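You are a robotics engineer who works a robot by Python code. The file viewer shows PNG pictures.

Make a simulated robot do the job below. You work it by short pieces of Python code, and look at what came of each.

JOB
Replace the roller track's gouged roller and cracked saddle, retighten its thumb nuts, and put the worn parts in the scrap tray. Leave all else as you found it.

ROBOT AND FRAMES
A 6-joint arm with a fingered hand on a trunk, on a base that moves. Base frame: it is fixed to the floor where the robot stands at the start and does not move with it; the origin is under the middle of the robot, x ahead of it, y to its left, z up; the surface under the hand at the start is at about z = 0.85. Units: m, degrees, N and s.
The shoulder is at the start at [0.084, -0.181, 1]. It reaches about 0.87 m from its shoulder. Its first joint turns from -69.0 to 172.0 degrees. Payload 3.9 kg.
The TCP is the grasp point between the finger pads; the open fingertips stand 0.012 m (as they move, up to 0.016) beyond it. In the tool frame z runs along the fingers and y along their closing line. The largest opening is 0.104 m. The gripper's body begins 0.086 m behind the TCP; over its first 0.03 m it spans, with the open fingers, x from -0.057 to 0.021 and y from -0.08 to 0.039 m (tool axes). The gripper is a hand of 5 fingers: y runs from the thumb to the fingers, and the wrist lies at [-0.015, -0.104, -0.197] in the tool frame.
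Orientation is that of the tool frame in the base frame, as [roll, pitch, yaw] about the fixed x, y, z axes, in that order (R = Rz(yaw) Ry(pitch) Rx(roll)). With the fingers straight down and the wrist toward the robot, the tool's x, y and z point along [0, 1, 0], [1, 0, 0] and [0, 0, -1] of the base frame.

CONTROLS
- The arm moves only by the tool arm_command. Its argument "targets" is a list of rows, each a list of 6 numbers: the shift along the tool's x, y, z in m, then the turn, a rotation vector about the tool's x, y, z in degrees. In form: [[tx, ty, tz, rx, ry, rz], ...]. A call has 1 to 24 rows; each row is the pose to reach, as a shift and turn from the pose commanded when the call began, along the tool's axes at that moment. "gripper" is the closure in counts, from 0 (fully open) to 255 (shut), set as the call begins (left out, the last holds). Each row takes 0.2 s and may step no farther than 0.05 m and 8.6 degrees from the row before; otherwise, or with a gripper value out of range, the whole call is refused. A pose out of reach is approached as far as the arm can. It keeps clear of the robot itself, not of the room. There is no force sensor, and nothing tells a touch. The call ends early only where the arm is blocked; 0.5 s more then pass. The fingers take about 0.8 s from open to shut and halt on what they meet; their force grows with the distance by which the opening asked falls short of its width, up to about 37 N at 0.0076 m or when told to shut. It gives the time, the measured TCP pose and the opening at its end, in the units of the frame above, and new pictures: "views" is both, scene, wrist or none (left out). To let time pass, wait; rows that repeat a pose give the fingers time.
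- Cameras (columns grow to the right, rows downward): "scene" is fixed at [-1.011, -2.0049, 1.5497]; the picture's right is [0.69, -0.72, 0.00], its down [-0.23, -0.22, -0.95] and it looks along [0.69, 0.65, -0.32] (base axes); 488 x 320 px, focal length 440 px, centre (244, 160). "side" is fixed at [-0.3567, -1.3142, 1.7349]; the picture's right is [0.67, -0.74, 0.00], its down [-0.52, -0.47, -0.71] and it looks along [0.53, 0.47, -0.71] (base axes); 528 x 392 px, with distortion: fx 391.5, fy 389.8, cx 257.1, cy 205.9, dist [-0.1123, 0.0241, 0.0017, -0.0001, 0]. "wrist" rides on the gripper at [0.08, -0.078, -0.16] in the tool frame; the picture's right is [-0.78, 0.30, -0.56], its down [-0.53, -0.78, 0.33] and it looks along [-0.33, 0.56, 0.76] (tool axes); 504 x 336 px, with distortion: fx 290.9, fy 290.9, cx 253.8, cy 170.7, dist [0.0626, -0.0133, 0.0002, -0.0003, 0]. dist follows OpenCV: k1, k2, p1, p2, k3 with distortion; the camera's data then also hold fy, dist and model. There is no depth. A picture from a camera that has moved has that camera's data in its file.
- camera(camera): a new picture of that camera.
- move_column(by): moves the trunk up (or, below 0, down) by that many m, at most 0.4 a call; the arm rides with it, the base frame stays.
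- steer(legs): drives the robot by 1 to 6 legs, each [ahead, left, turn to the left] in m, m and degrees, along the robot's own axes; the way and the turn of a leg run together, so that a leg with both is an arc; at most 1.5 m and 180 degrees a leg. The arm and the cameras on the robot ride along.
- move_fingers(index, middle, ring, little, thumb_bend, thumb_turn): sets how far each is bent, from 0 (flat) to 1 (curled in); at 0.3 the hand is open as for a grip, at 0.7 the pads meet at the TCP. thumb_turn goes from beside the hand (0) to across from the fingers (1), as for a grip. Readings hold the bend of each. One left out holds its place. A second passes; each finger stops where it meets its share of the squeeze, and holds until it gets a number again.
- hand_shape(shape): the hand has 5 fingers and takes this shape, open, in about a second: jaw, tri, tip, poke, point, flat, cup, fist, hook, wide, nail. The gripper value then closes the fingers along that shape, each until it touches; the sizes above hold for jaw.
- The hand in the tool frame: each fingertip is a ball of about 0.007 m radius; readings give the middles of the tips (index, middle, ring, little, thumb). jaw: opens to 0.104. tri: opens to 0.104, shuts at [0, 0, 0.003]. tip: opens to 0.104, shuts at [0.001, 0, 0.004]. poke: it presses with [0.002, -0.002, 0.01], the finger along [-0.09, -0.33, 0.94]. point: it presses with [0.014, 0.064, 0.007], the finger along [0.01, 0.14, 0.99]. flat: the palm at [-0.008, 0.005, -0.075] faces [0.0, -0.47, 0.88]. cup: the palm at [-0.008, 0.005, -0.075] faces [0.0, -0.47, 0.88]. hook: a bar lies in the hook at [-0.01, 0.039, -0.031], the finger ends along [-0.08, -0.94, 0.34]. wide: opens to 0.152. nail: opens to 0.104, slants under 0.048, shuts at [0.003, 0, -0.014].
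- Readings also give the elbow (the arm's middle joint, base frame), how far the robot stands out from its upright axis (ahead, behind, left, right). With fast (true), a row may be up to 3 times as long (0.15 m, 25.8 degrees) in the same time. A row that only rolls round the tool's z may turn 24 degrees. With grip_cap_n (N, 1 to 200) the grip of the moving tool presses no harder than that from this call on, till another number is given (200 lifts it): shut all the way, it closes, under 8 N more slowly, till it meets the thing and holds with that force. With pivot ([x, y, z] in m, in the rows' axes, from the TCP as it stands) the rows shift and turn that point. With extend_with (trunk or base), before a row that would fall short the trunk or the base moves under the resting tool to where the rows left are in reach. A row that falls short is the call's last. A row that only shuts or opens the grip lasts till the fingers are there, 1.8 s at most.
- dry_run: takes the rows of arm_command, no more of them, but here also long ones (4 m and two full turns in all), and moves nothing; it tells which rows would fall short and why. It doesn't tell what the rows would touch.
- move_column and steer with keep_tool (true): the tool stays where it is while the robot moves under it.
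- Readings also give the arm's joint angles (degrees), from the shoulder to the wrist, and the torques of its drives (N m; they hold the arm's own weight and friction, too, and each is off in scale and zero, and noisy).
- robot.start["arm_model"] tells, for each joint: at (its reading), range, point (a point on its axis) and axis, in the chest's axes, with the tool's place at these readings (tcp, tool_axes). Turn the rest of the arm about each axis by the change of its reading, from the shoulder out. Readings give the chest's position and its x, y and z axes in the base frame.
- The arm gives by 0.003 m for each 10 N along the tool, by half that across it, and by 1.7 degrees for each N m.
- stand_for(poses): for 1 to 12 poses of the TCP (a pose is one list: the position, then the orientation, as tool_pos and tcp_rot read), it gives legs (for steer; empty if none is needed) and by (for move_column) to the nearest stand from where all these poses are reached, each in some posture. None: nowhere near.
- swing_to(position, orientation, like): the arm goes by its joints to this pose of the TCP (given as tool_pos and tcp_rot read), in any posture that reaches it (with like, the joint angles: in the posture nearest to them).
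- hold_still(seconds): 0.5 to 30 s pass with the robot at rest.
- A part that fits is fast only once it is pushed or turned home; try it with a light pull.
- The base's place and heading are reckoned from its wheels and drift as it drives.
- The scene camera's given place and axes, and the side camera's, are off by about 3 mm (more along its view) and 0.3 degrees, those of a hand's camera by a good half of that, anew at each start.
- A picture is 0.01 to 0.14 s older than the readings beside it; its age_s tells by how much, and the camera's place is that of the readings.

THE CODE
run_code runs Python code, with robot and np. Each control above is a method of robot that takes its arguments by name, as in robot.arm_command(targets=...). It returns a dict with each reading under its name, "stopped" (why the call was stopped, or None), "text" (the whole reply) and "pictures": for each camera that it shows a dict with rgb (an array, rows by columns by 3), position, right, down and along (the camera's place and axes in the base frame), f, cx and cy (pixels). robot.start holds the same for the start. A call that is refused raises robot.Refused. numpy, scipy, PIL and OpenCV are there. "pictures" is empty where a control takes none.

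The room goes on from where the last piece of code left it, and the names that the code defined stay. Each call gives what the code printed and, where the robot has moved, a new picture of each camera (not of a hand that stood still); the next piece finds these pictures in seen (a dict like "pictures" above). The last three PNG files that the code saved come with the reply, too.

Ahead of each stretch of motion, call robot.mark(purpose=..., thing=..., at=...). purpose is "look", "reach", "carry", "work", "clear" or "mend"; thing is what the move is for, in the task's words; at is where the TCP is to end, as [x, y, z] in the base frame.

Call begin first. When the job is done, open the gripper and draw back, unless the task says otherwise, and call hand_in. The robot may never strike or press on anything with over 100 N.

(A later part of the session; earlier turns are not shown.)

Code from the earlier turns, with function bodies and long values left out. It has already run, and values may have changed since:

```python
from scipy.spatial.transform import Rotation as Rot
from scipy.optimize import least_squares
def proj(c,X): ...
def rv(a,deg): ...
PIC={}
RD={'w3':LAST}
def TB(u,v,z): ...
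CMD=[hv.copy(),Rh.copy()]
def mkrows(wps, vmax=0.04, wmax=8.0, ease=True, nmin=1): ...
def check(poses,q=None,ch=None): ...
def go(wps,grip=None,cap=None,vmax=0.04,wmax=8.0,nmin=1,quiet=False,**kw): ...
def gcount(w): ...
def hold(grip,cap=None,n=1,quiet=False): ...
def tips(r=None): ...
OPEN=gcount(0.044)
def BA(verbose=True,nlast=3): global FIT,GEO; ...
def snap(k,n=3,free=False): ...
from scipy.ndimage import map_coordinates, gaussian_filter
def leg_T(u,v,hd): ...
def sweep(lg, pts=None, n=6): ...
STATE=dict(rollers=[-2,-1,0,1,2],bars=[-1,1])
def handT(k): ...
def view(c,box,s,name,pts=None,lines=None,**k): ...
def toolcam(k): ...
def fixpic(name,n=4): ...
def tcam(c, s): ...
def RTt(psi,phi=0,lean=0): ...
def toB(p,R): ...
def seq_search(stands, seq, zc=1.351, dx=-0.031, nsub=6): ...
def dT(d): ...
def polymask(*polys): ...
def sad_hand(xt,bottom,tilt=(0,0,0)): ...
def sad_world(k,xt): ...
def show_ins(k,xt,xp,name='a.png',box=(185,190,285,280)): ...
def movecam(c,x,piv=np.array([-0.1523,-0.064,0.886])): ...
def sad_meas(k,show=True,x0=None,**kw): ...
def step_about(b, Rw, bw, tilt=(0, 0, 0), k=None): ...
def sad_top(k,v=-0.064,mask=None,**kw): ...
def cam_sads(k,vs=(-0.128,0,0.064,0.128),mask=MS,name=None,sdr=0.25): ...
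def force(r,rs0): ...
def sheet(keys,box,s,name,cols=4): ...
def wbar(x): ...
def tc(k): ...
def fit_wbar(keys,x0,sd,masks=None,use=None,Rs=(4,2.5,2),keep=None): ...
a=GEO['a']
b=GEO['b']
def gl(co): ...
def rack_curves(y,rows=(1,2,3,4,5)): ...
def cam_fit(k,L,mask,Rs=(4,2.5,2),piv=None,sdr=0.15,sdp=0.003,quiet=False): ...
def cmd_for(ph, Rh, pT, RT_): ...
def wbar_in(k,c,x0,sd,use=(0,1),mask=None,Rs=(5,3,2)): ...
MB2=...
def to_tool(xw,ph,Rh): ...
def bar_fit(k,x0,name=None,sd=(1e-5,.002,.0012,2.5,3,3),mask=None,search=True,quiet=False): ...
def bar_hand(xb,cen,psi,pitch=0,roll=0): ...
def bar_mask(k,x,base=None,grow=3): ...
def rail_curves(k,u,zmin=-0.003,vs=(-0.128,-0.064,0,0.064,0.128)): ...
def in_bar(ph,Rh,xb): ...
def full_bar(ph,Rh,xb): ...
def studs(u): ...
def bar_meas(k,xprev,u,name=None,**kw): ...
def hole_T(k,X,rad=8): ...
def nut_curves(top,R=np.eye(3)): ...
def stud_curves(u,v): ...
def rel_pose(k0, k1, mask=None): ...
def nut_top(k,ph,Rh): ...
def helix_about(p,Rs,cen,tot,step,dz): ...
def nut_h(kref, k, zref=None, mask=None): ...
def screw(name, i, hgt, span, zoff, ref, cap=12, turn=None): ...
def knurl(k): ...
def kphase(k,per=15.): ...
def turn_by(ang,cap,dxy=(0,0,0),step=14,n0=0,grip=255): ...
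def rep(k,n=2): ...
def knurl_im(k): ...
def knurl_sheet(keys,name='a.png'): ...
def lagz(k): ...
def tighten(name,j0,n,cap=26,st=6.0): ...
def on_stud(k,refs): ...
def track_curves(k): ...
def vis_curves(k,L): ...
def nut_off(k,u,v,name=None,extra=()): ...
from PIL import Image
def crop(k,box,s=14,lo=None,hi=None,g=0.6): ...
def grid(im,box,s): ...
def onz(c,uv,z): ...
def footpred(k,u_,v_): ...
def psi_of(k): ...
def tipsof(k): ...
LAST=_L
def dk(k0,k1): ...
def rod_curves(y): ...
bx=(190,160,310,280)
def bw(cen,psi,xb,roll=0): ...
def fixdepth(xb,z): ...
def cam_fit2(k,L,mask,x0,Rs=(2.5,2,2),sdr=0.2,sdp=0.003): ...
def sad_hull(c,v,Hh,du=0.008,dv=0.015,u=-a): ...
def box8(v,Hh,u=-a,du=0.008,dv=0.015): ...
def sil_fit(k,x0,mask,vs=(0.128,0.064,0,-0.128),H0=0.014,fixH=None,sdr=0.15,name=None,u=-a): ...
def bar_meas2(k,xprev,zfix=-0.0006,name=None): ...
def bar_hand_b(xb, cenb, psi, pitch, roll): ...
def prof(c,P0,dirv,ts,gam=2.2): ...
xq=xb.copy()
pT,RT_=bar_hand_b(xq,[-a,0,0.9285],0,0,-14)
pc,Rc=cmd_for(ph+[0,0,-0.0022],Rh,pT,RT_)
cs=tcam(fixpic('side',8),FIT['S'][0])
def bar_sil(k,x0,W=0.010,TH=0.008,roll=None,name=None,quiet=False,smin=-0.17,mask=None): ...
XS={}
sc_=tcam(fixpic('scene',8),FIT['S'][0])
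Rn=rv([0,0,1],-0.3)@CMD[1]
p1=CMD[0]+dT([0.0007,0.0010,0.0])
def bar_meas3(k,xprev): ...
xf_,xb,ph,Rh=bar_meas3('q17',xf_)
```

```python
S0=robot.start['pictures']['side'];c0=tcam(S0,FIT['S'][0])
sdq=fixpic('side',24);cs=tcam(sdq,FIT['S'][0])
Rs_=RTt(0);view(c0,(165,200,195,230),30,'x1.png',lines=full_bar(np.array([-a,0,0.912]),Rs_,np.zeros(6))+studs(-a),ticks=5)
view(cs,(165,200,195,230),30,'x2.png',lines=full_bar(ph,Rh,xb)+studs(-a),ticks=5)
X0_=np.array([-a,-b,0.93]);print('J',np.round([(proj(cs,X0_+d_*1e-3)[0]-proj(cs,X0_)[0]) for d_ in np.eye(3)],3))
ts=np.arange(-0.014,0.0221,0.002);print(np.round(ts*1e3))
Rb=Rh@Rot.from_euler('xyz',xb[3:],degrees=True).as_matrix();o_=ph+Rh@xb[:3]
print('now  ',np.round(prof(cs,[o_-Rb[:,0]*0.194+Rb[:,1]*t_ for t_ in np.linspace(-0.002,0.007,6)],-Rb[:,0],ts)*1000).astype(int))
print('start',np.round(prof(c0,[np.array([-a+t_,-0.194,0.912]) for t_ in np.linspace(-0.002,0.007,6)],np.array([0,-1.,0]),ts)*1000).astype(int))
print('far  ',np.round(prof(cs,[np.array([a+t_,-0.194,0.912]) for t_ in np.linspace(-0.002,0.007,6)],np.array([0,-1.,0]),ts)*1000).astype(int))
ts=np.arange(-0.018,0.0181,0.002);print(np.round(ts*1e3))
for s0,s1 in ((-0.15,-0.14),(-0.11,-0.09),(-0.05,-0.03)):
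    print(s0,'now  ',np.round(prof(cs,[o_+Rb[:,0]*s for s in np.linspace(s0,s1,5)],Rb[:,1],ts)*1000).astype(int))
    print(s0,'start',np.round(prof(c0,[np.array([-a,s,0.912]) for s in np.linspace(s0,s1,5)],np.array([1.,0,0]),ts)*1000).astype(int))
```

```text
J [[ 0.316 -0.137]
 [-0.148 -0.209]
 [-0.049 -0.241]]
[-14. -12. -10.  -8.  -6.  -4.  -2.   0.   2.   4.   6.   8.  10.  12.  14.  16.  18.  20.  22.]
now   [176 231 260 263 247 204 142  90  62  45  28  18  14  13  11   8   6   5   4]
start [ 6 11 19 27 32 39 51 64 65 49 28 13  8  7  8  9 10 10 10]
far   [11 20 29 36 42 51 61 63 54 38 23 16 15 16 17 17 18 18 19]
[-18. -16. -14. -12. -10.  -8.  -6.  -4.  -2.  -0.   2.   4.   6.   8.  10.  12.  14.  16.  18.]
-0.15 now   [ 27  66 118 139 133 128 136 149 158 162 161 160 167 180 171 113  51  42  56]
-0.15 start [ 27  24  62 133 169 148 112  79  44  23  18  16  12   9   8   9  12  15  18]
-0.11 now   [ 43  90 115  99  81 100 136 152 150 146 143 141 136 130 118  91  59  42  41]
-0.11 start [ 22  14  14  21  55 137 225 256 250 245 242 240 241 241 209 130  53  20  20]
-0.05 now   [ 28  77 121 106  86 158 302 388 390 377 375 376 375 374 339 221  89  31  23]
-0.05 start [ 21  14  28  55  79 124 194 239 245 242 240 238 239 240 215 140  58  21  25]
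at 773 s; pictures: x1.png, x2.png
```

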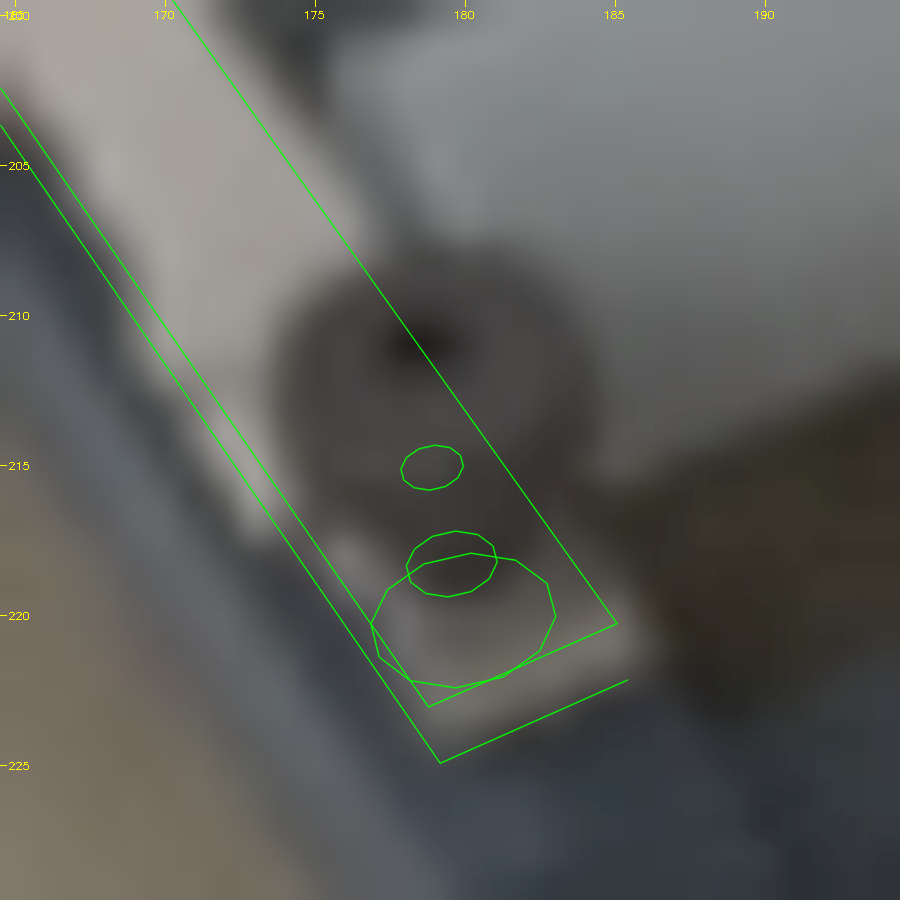

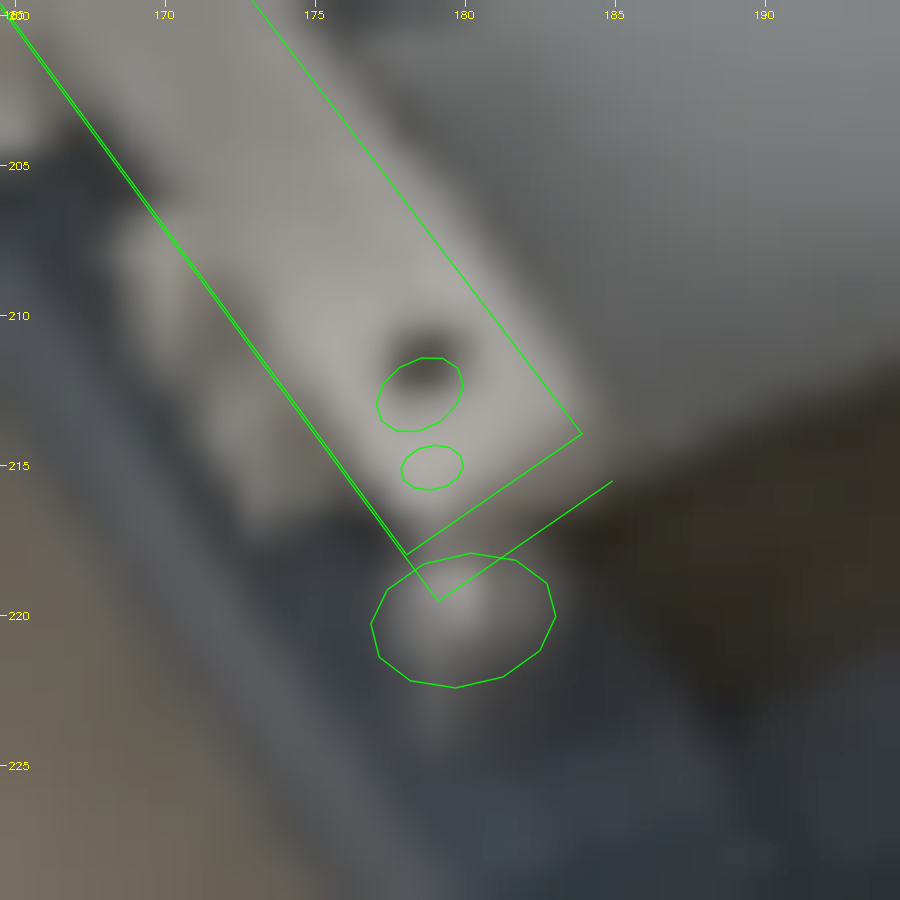

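```python
Rn=rv([0,0,1],-1.05)@CMD[1];p1=CMD[0]+dT([0.0004,-0.0008,0.0018])
r=go([(CMD[0]+[0,0,0.0015],CMD[1]),(p1,Rn)],vmax=0.0015,wmax=0.5)
snap('q18',6);xf_,xb,ph,Rh=bar_meas3('q18',xf_)
```

```text
t 774.1 stop None dp mm [ 0.   1.1 -0.9] dr [ 0.2  0.  -0.1] w 0.0181 at [-0.1526  0.0022  0.9348]
q18 bar [ 0.6   1.33  2.89  2.78  4.18 -1.02] sd [0.01 0.31 0.69 0.37 0.42 0.19] [36 42 44] med 0.1
q18 [-1.01 -1.33  0.16 -0.13 -0.02  0.35 17.3  -0.58] sd [0.15 0.06 0.13 0.06 0.15 0.04 0.01 0.05] 108 med 0.17
hand [-153.2   -0.3  935.2] holes [[-2.0, 0.2, -1.2], [3.5, 0.3, 5.5]] lateral if on the stud tops [-2.6  6.2]
q18 sil [ 0.6   2.03  3.82  2.8   4.16 -1.11] sd [0.13 0.29 0.18 0.08] n [77 72] right 13 med 0.08
u if at tip level [-3.   8.1] [-0.  -0.1  0.4]
at 774 s; pictures: scene, wrist, side, x2.png
```

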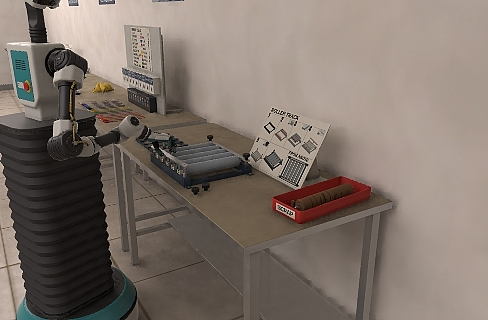

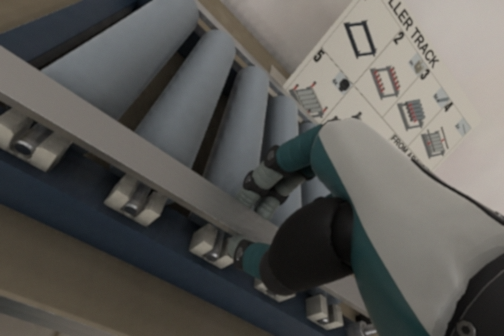

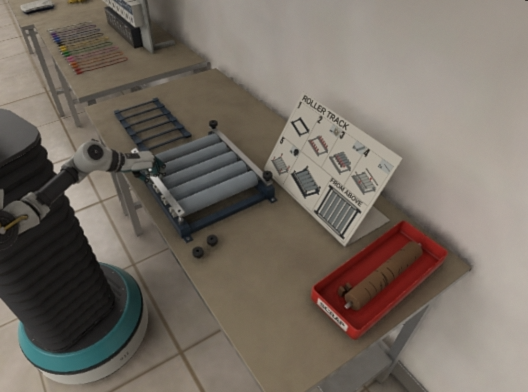

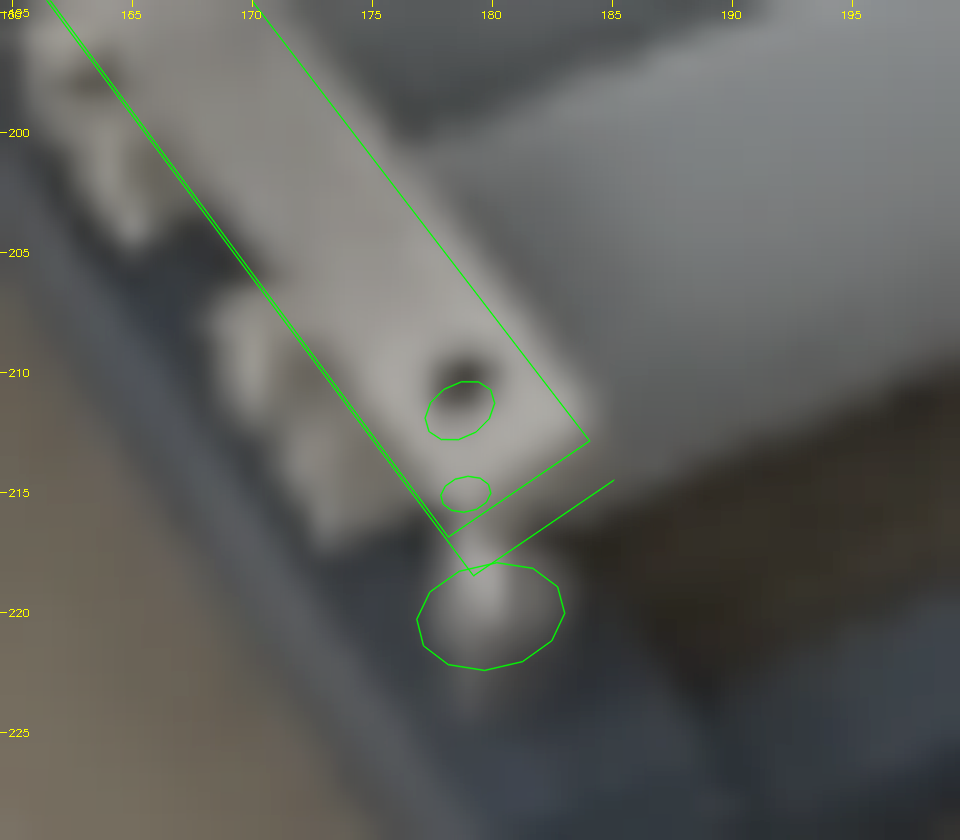

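```python
Uax=dT([1,0,0])
Rn=rv(Uax,0.4)@CMD[1];p1=CMD[0]+dT([-0.0018,-0.0002,-0.0021])
r=go([(p1,Rn)],vmax=0.0012,wmax=0.5)
snap('q19',6);xf_,xb,ph,Rh=bar_meas3('q19',xf_)
```

```text
t 775.1 stop None dp mm [-0.8  0.6  0.8] dr [ 0.4 -0.4  0. ] w 0.0181 at [-0.1551  0.0012  0.9344]
q19 bar [ 0.6   1.48  3.2   2.77  3.88 -0.59] sd [0.01 0.31 0.69 0.38 0.41 0.19] [37 42 44] med 0.11
q19 [-0.59 -1.7  -0.92 -0.12 -0.01  0.13 17.3  -0.64] sd [0.15 0.07 0.12 0.06 0.15 0.04 0.01 0.06] 97 med 0.17
hand [-155.4   -0.2  932.9] holes [[-2.0, 0.3, -2.1], [-0.8, 0.3, 1.8]] lateral if on the stud tops [-3.   0.1]
q19 sil [ 0.6   2.32  4.3   2.8   3.9  -0.73] sd [0.14 0.29 0.18 0.08] n [74 74] right 11 med 0.08
u if at tip level [-3.8  0.7] [-0.4 -0.   0.1]
at 775 s; pictures: scene, wrist, side, x2.png
```

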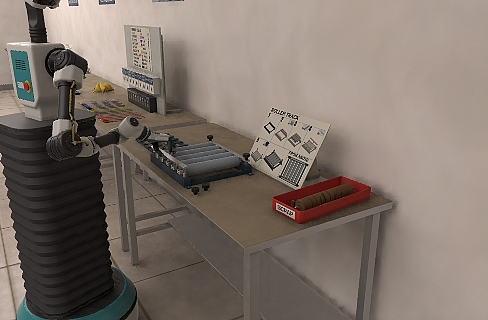

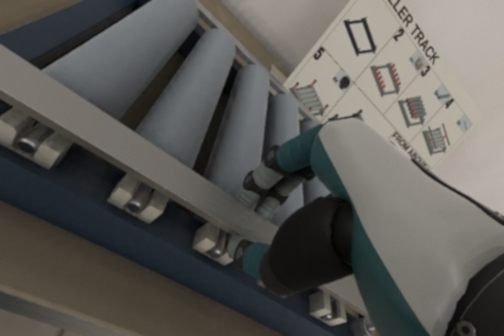

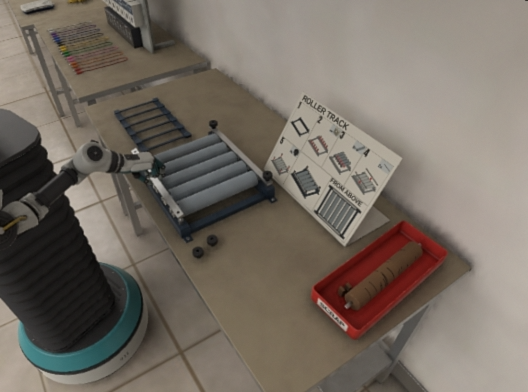

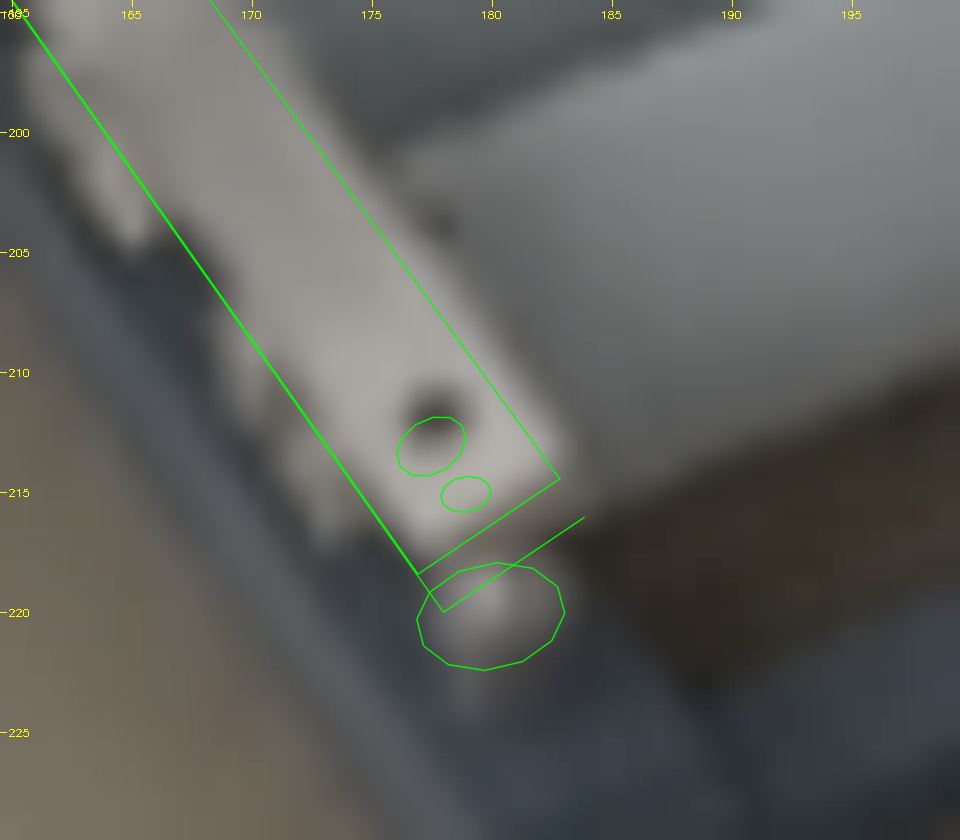

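```python
p1=CMD[0]+dT([0.0006,-0.0002,-0.0006]);p2=p1+[0,0,-0.0021]
r=go([(p1,CMD[1]),(p2,CMD[1])],vmax=0.001,wmax=0.5)
snap('q20',6);xf_,xb,ph,Rh=bar_meas3('q20',xf_)
```

```text
t 776.0 stop None dp mm [ 0.5  0.9 -0.5] dr [ 0.3 -0.3 -0.1] w 0.0181 at [-0.1533  0.0016  0.9304]
q20 bar [ 0.6   1.4   2.98  2.75  4.39 -0.65] sd [0.01 0.3  0.66 0.38 0.39 0.18] [38 41 44] med 0.12
q20 [-1.72 -1.8   0.62 -0.04 -0.01  0.14 17.3  -0.58] sd [0.14 0.07 0.12 0.06 0.15 0.04 0.01 0.06] 98 med 0.15
hand [-154.5   -0.5  931. ] holes [[-1.8, 0.1, -2.4], [0.7, 0.1, -1.7]] lateral if on the stud tops [-2.9 -0.2]
q20 sil [ 0.6   2.35  4.34  2.8   4.62 -0.88] sd [0.14 0.29 0.18 0.09] n [77 79] right 13 med 0.09
u if at tip level [-3.8 -0.8] [-0.8 -0.1  0.4]
at 776 s; pictures: scene, wrist, side, x2.png
```

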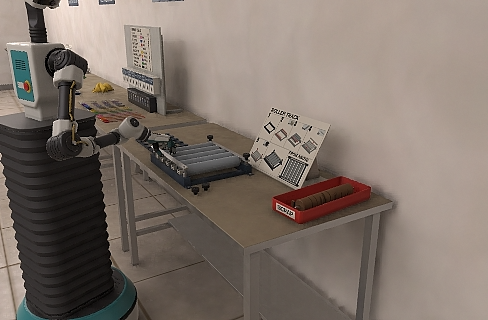

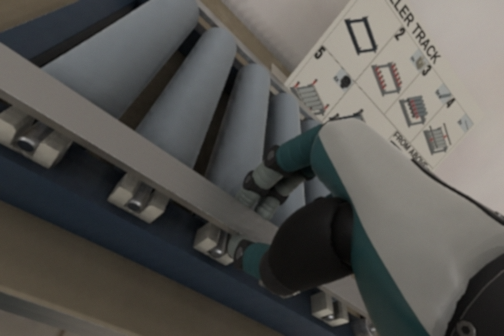

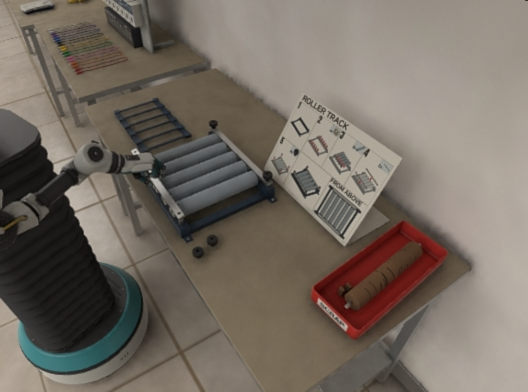

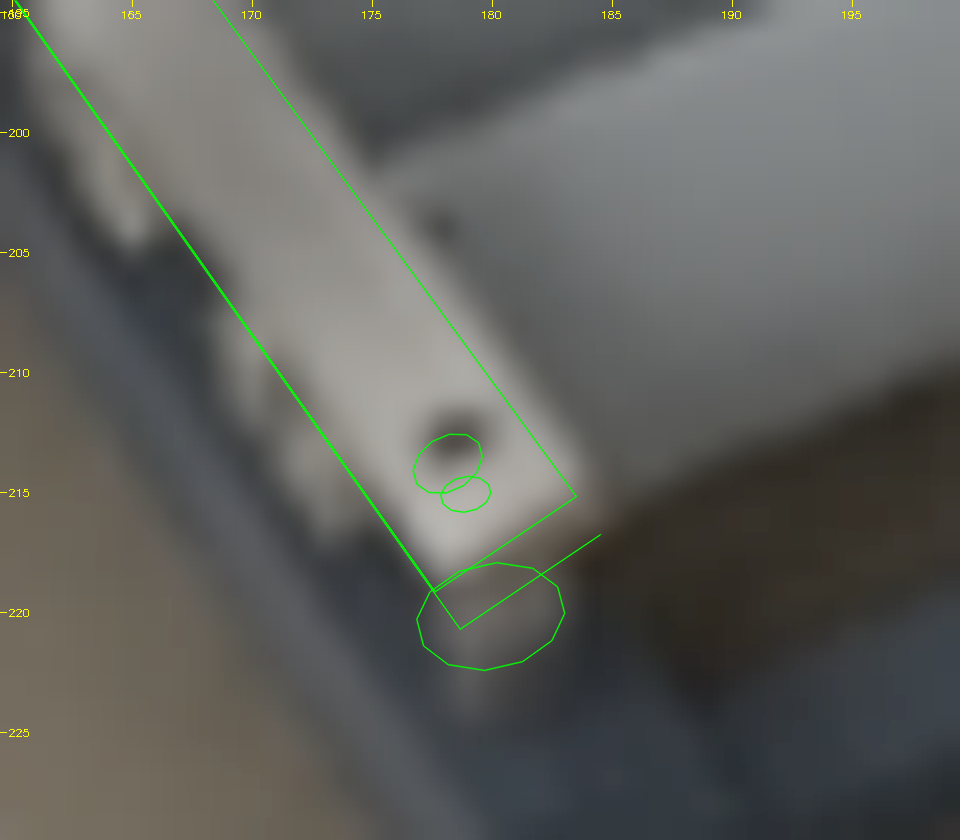

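```python
p1=CMD[0]+dT([0.0002,0,-0.0010]);p2=p1+dT([0.0013,0,-0.0003])
r=go([(p1,CMD[1]),(p2,CMD[1])],vmax=0.0008,wmax=0.5)
snap('q21',6);xf_,xb,ph,Rh=bar_meas3('q21',xf_)
Image.fromarray(np.hstack([grid(crop(k,bx,5,g=0.8),bx,5) for k in ['q16','q20','q21']])).save('x1.png')
```

```text
t 777.0 stop None dp mm [-0.8 -0.8 -0.9] dr [ 0.3 -0.3 -0.1] w 0.0181 at [-0.1526 -0.0003  0.9287]
q21 bar [ 0.6   1.22  2.71  2.96  3.78 -0.6 ] sd [0.01 0.32 0.71 0.39 0.43 0.2 ] [36 42 42] med 0.11
q21 [-1.33 -1.01  0.33 -0.03 -0.    0.15 17.3  -0.56] sd [0.15 0.07 0.15 0.06 0.15 0.04 0.01 0.07] 91 med 0.15
hand [-153.8   -1.2  929.1] holes [[-0.4, -0.7, -6.2], [0.6, -0.7, -1.8]] lateral if on the stud tops [-3.5 -0.3]
q21 sil [ 0.6   2.08  3.98  2.8   3.77 -0.69] sd [0.14 0.31 0.18 0.09] n [75 86] right 17 med 0.09
u if at tip level [-5.6 -0.9] [-2.1 -0.2  0.9]
at 777 s; pictures: scene, wrist, side, x2.png, x1.png
```

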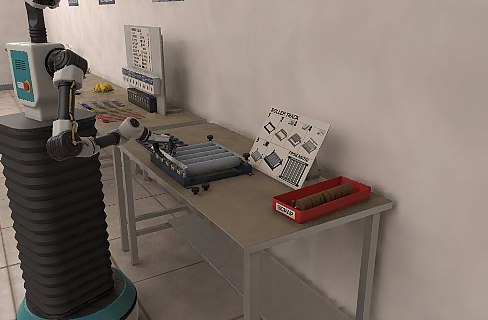

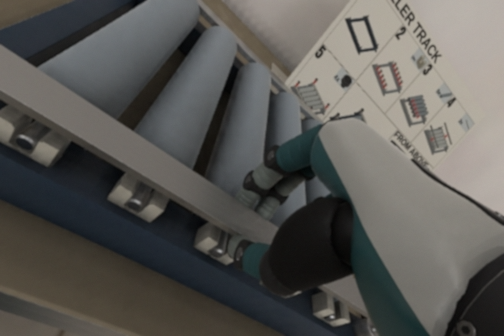

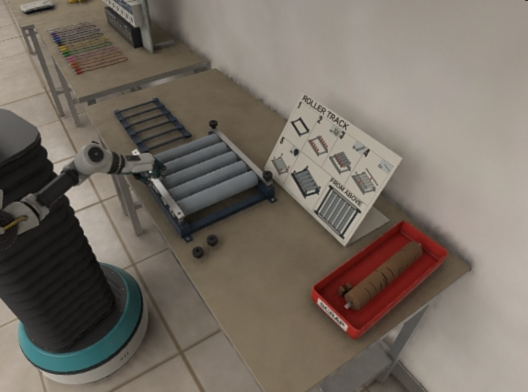

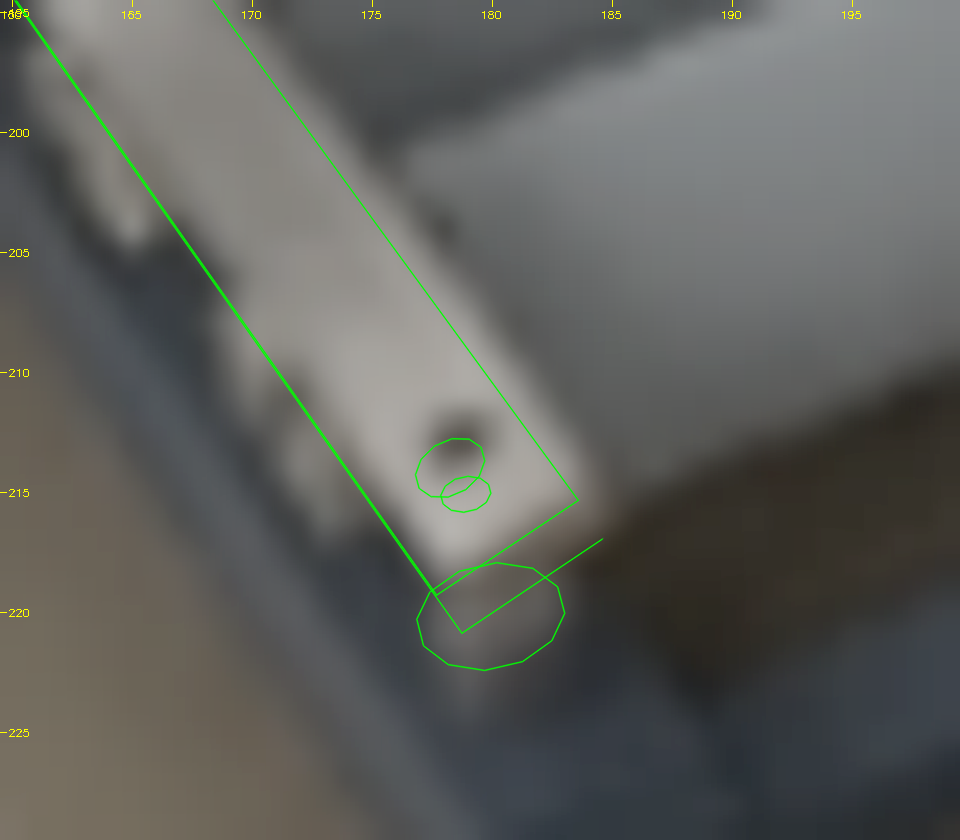

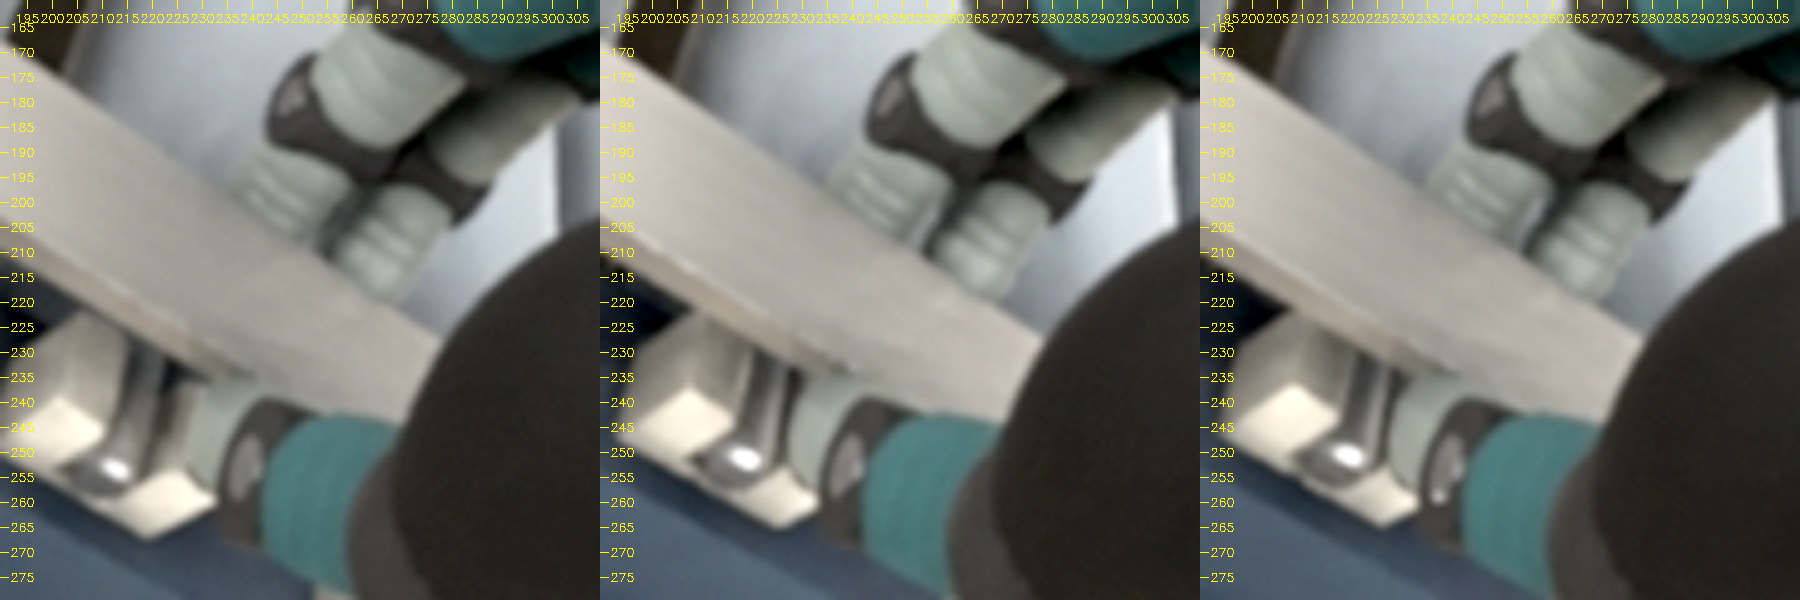

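```python
robot.mark(purpose='carry',thing='near keeper bar',at=[float(x) for x in TB(-a,0,0.928)])
Rn=rv(Uax,0.8)@CMD[1]
r=go([(CMD[0]+dT([-0.0004,0.0002,-0.0008]),Rn)],vmax=0.001,wmax=0.4)
snap('q22',6);xf_,xb,ph,Rh=bar_meas3('q22',xf_)
```

```text
t 777.9 stop None dp mm [-0.9  0.9  0.3] dr [ 0.4 -0.3  0.1] w 0.017 at [-0.1536  0.0015  0.9291]
q22 bar [ 0.6   1.29  2.93  4.09  3.37 -0.74] sd [0.01 0.32 0.72 0.38 0.45 0.2 ] [35 40 42] med 0.11
q22 [-0.94 -2.32 -0.11 -0.28  0.    0.08 17.3  -0.6 ] sd [0.15 0.07 0.15 0.06 0.15 0.05 0.01 0.07] 90 med 0.18
hand [-154.    -0.8  928.4] holes [[-1.0, -0.3, -6.3], [0.3, -0.2, -3.2]] lateral if on the stud tops [-4.  -1.2]
q22 sil [ 0.6   2.22  4.69  2.8   3.22 -0.7 ] sd [0.14 0.31 0.19 0.09] n [72 83] right 16 med 0.09
u if at tip level [-6.3 -2.4] [-1.3 -0.5  0.4]
at 778 s; pictures: scene, wrist, side, x2.png
```

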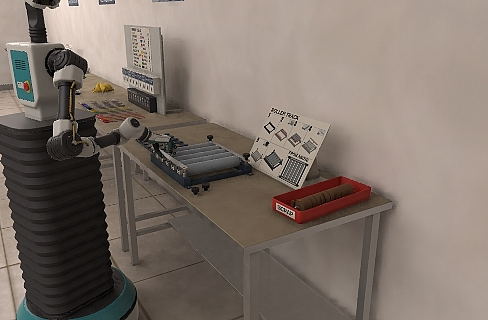

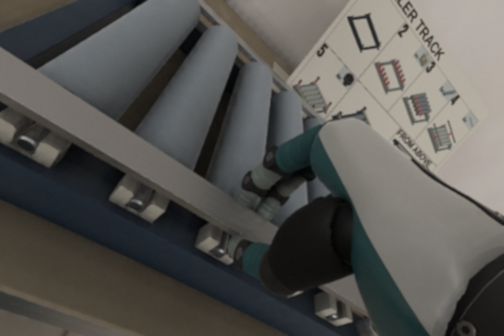

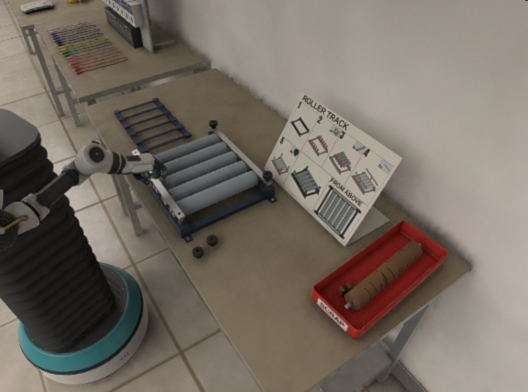

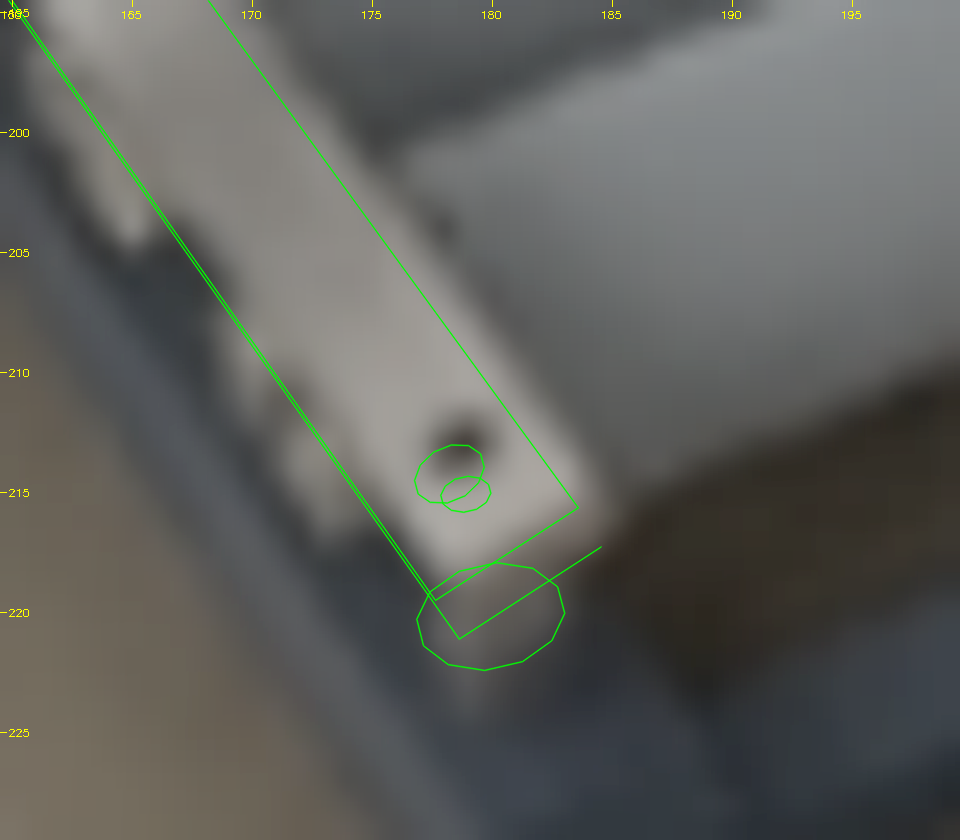

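```python
robot.mark(purpose='clear',thing='near keeper bar',at=[float(x) for x in TB(-a-0.003,0,0.965)])
r=hold(gcount(0.040))
snap('q23',4)
cs=tcam(fixpic('side',8),FIT['S'][0]);view(cs,(150,180,200,230),20,'x2.png',lines=full_bar(np.array([-a,0,0.912]),RTt(0),np.zeros(6))+studs(-a),ticks=5)
c1,ph,Rh,x_=sil_fit('q22',[-0.0004,-0.0015,0,0,0,0.18],bar_mask('q22',xf_,grow=2),fixH=0.0173)
view(movecam(tc('q23'),x_[:6],handT('q23')[0]),(0,0,400,336),4,'x1.png',lines=full_bar(np.array([-a,0,0.912]),RTt(0),np.zeros(6)),ticks=20)
```

```text
t 779.5 stop None dp mm [-1.   0.9  0.4] dr [ 0.4 -0.4  0.1] w 0.0394 at [-0.1537  0.0014  0.9292]
q22 [-0.94 -2.32 -0.11 -0.28  0.    0.08 17.3  -0.6 ] sd [0.15 0.07 0.15 0.06 0.15 0.05 0.01 0.07] 90 med 0.18
at 779 s; pictures: scene, wrist, side, x2.png, x1.png
```

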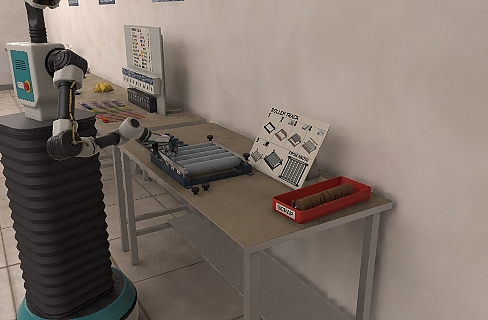

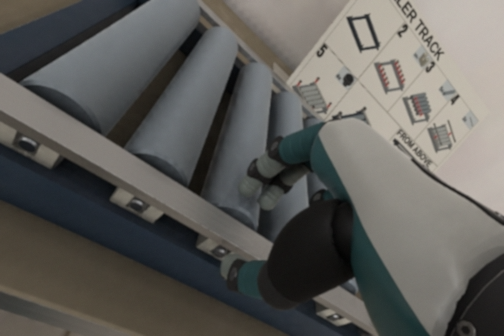

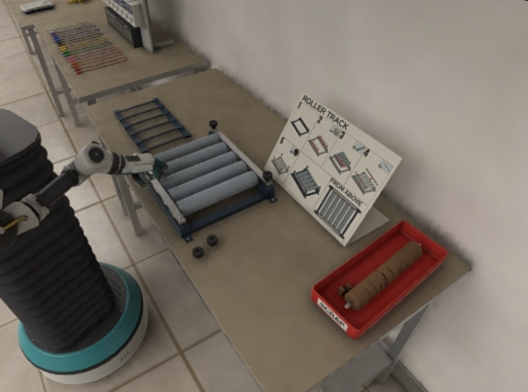

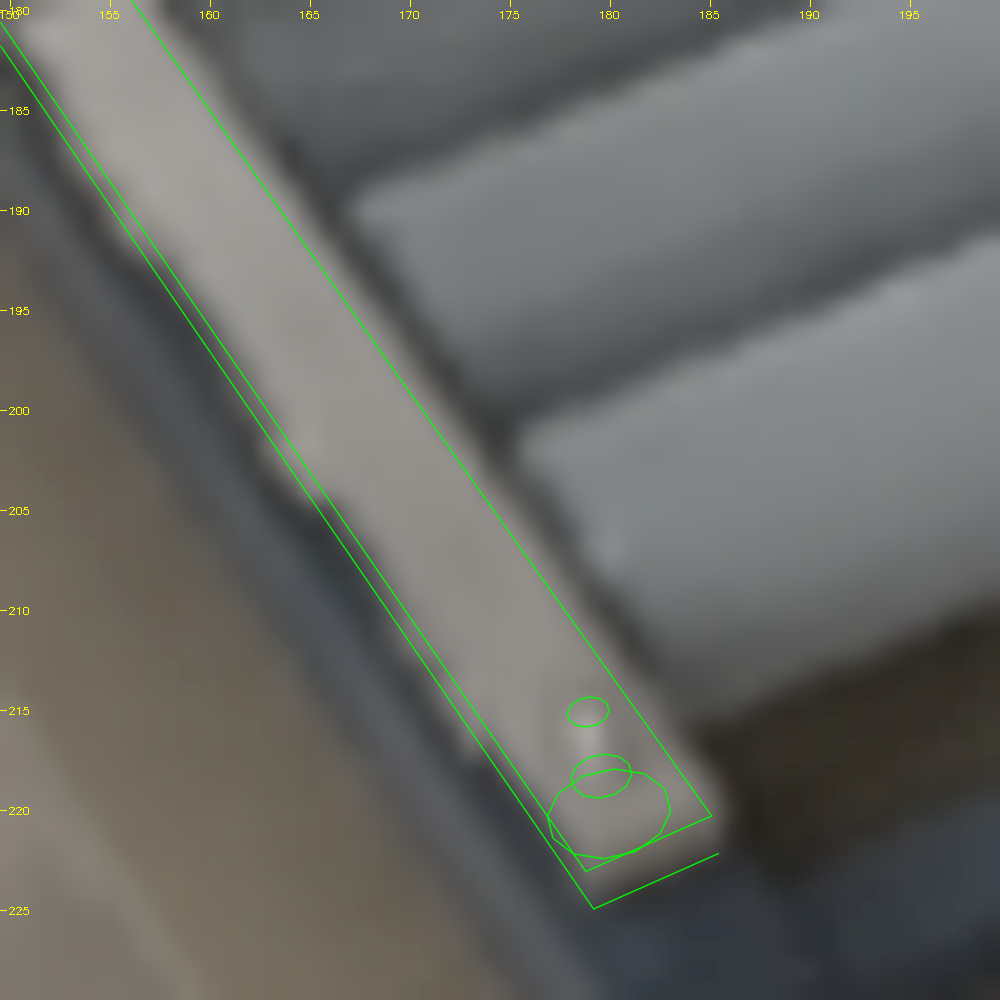

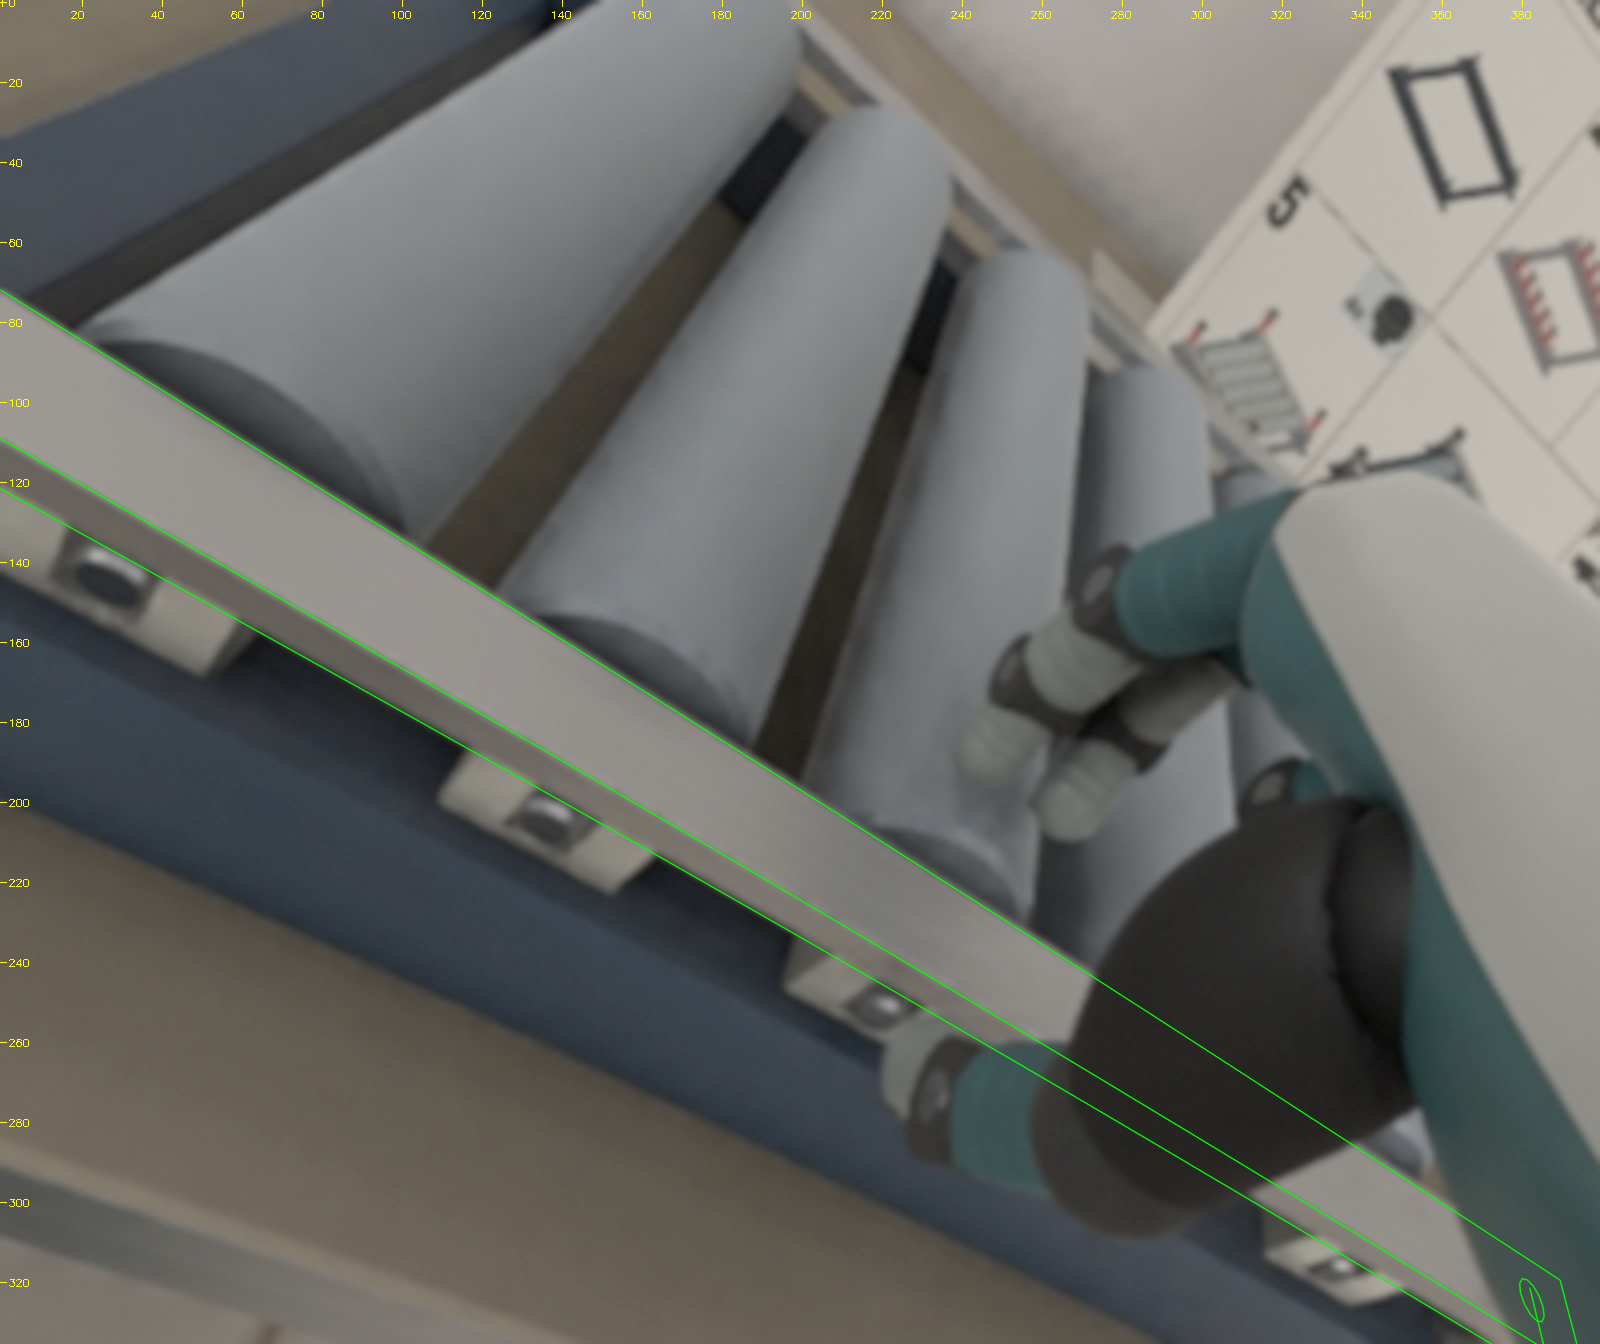

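```python
STATE['bars']=[-1,1]
SN=(-0.767,0.158,26)
def spin(p,p0,p1,n=6): return [(np.array(p),RTt(x)) for x in np.linspace(p0,p1,n)]
nNR=np.array([-0.155,-0.283,0.8695]);nNL=np.array([-0.10,-0.265,0.8695]);up=np.array([0,0,0.095])
for psn in (60,75,85):
    sq=[(np.array([-0.316,-0.024,0.975]),RTt(6)),(nNR+[0,0,0.06],RTt(psn)),(nNR,RTt(psn)),(nNR+up,RTt(psn)),(np.array([-a,-b,0.965]),RTt(85))]+spin([-a,-b,0.935],85,-125)
    w,Qs,Es=seq_search([SN],sq);print(psn,w,np.round(Qs[0]).astype(int).tolist())
for psn in (60,85,100):
    sq=[(np.array([-a,-b,0.975]),RTt(-20)),(nNL+[0,0,0.08],RTt(psn)),(nNL,RTt(psn)),(nNL+up,RTt(psn)),(np.array([-a,b,0.965]),RTt(110))]+spin([-a,b,0.935],110,-70)
    w,Qs,Es=seq_search([SN],sq);print(psn,w,np.round(Qs[0]).astype(int).tolist())
wp=[(CMD[0]+dT([-0.002,0,0.016]),CMD[1]),toB([-a-0.005,0,0.975],RTt(0))]
print(check(mkrows(wp)));r=go(wp,grip=OPEN)
lg=leg_T(*SN);print(lg);sweep(lg)
```

```text
60 [-99.] [[-33, 57, 134, 12, -66, 64], [51, 54, 10, 69, -83, -99], [45, 50, 10, 74, -82, -102], [44, 58, 22, 75, -84, -90], [36, 52, 45, 77, -95, -91], [42, 49, 32, 71, -93, -99], [0, 63, 77, 85, -52, -37], [-11, 59, 91, 38, -47, 36], [3, 43, 88, 9, -77, 69], [22, 31, 69, -8, -98, 94], [45, 28, 34, -10, -106, 126]]
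75 [-99.] [[-33, 57, 134, 12, -66, 64], [39, 54, 28, 77, -97, -100], [34, 50, 28, 79, -97, -104], [43, 56, 28, 75, -99, -100], [36, 52, 45, 77, -95, -91], [42, 49, 32, 71, -93, -99], [0, 63, 77, 85, -52, -37], [-11, 59, 91, 38, -47, 36], [3, 43, 88, 9, -77, 69], [22, 31, 69, -8, -98, 94], [45, 28, 34, -10, -106, 126]]
85 [-99.] [[-33, 57, 134, 12, -66, 64], [48, 51, 18, 67, -103, -111], [43, 48, 18, 68, -105, -117], [52, 52, 18, 63, -107, -113], [69, 47, -1, 50, -89, -113], [57, 47, 12, 60, -90, -109], [87, 50, -34, 50, -50, -99], [98, 49, -54, 51, -12, -73], [99, 47, -55, 105, 18, -92], [92, 39, -43, 128, 47, -75], [75, 37, -13, 155, 82, -60]]
60 [-99.] [[-9, 59, 97, 27, -64, 61], [43, 52, 30, 73, -87, -83], [36, 48, 30, 77, -87, -89], [44, 52, 30, 72, -90, -84], [48, 14, 55, 48, -102, -84], [48, 13, 48, 46, -97, -88], [31, 14, 76, 41, -84, -49], [23, 7, 87, 15, -74, -12], [23, -2, 83, -17, -73, 24], [29, -8, 69, -39, -81, 63], [42, -8, 46, -42, -96, 100]]
85 [-99.] [[-9, 59, 97, 27, -64, 61], [58, 47, 14, 58, -103, -109], [52, 43, 14, 54, -111, -124], [60, 46, 14, 51, -113, -120], [83, 13, -17, 40, -76, -110], [77, 12, -10, 41, -76, -110], [90, 14, -39, 50, -44, -97], [96, 10, -54, 61, -14, -79], [97, 9, -57, 112, 10, -101], [94, 3, -48, 124, 37, -79], [85, 1, -28, 140, 67, -66]]
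100 [-99.] [[-9, 59, 97, 27, -64, 61], [61, 45, 12, 50, -109, -120], [56, 40, 12, 38, -118, -147], [62, 42, 12, 33, -123, -147], [83, 13, -17, 40, -76, -110], [77, 12, -10, 41, -76, -110], [90, 14, -39, 50, -44, -97], [96, 10, -54, 61, -14, -79], [97, 9, -57, 112, 10, -101], [94, 3, -48, 124, 37, -79], [85, 1, -28, 140, 67, -66]]
{'margin': 8.9, 'elbow': -0.192, 'err': 0.0, 'q': [-35.0, 57.0, 135.0, 11.0, -66.0, 65.0]}
t 780.9 stop None dp mm [-1.8  1.1  1.9] dr [ 0.5 -0.  -0. ] w 0.044 at [-0.1593  0.0005  0.9769]
[-0.1969519961442558, 0.006414914883548176, 6.1428742846784985]
[-0.583  0.229] [[-0.157, -0.0, 0.975]]
[-0.621  0.216] [[-0.19, -0.003, 0.975]]
[-0.658  0.203] [[-0.222, -0.007, 0.975]]
[-0.694  0.189] [[-0.255, -0.012, 0.975]]
[-0.731  0.174] [[-0.287, -0.018, 0.975]]
[-0.767  0.158] [[-0.319, -0.024, 0.975]]
at 781 s; pictures: scene, wrist, side
```

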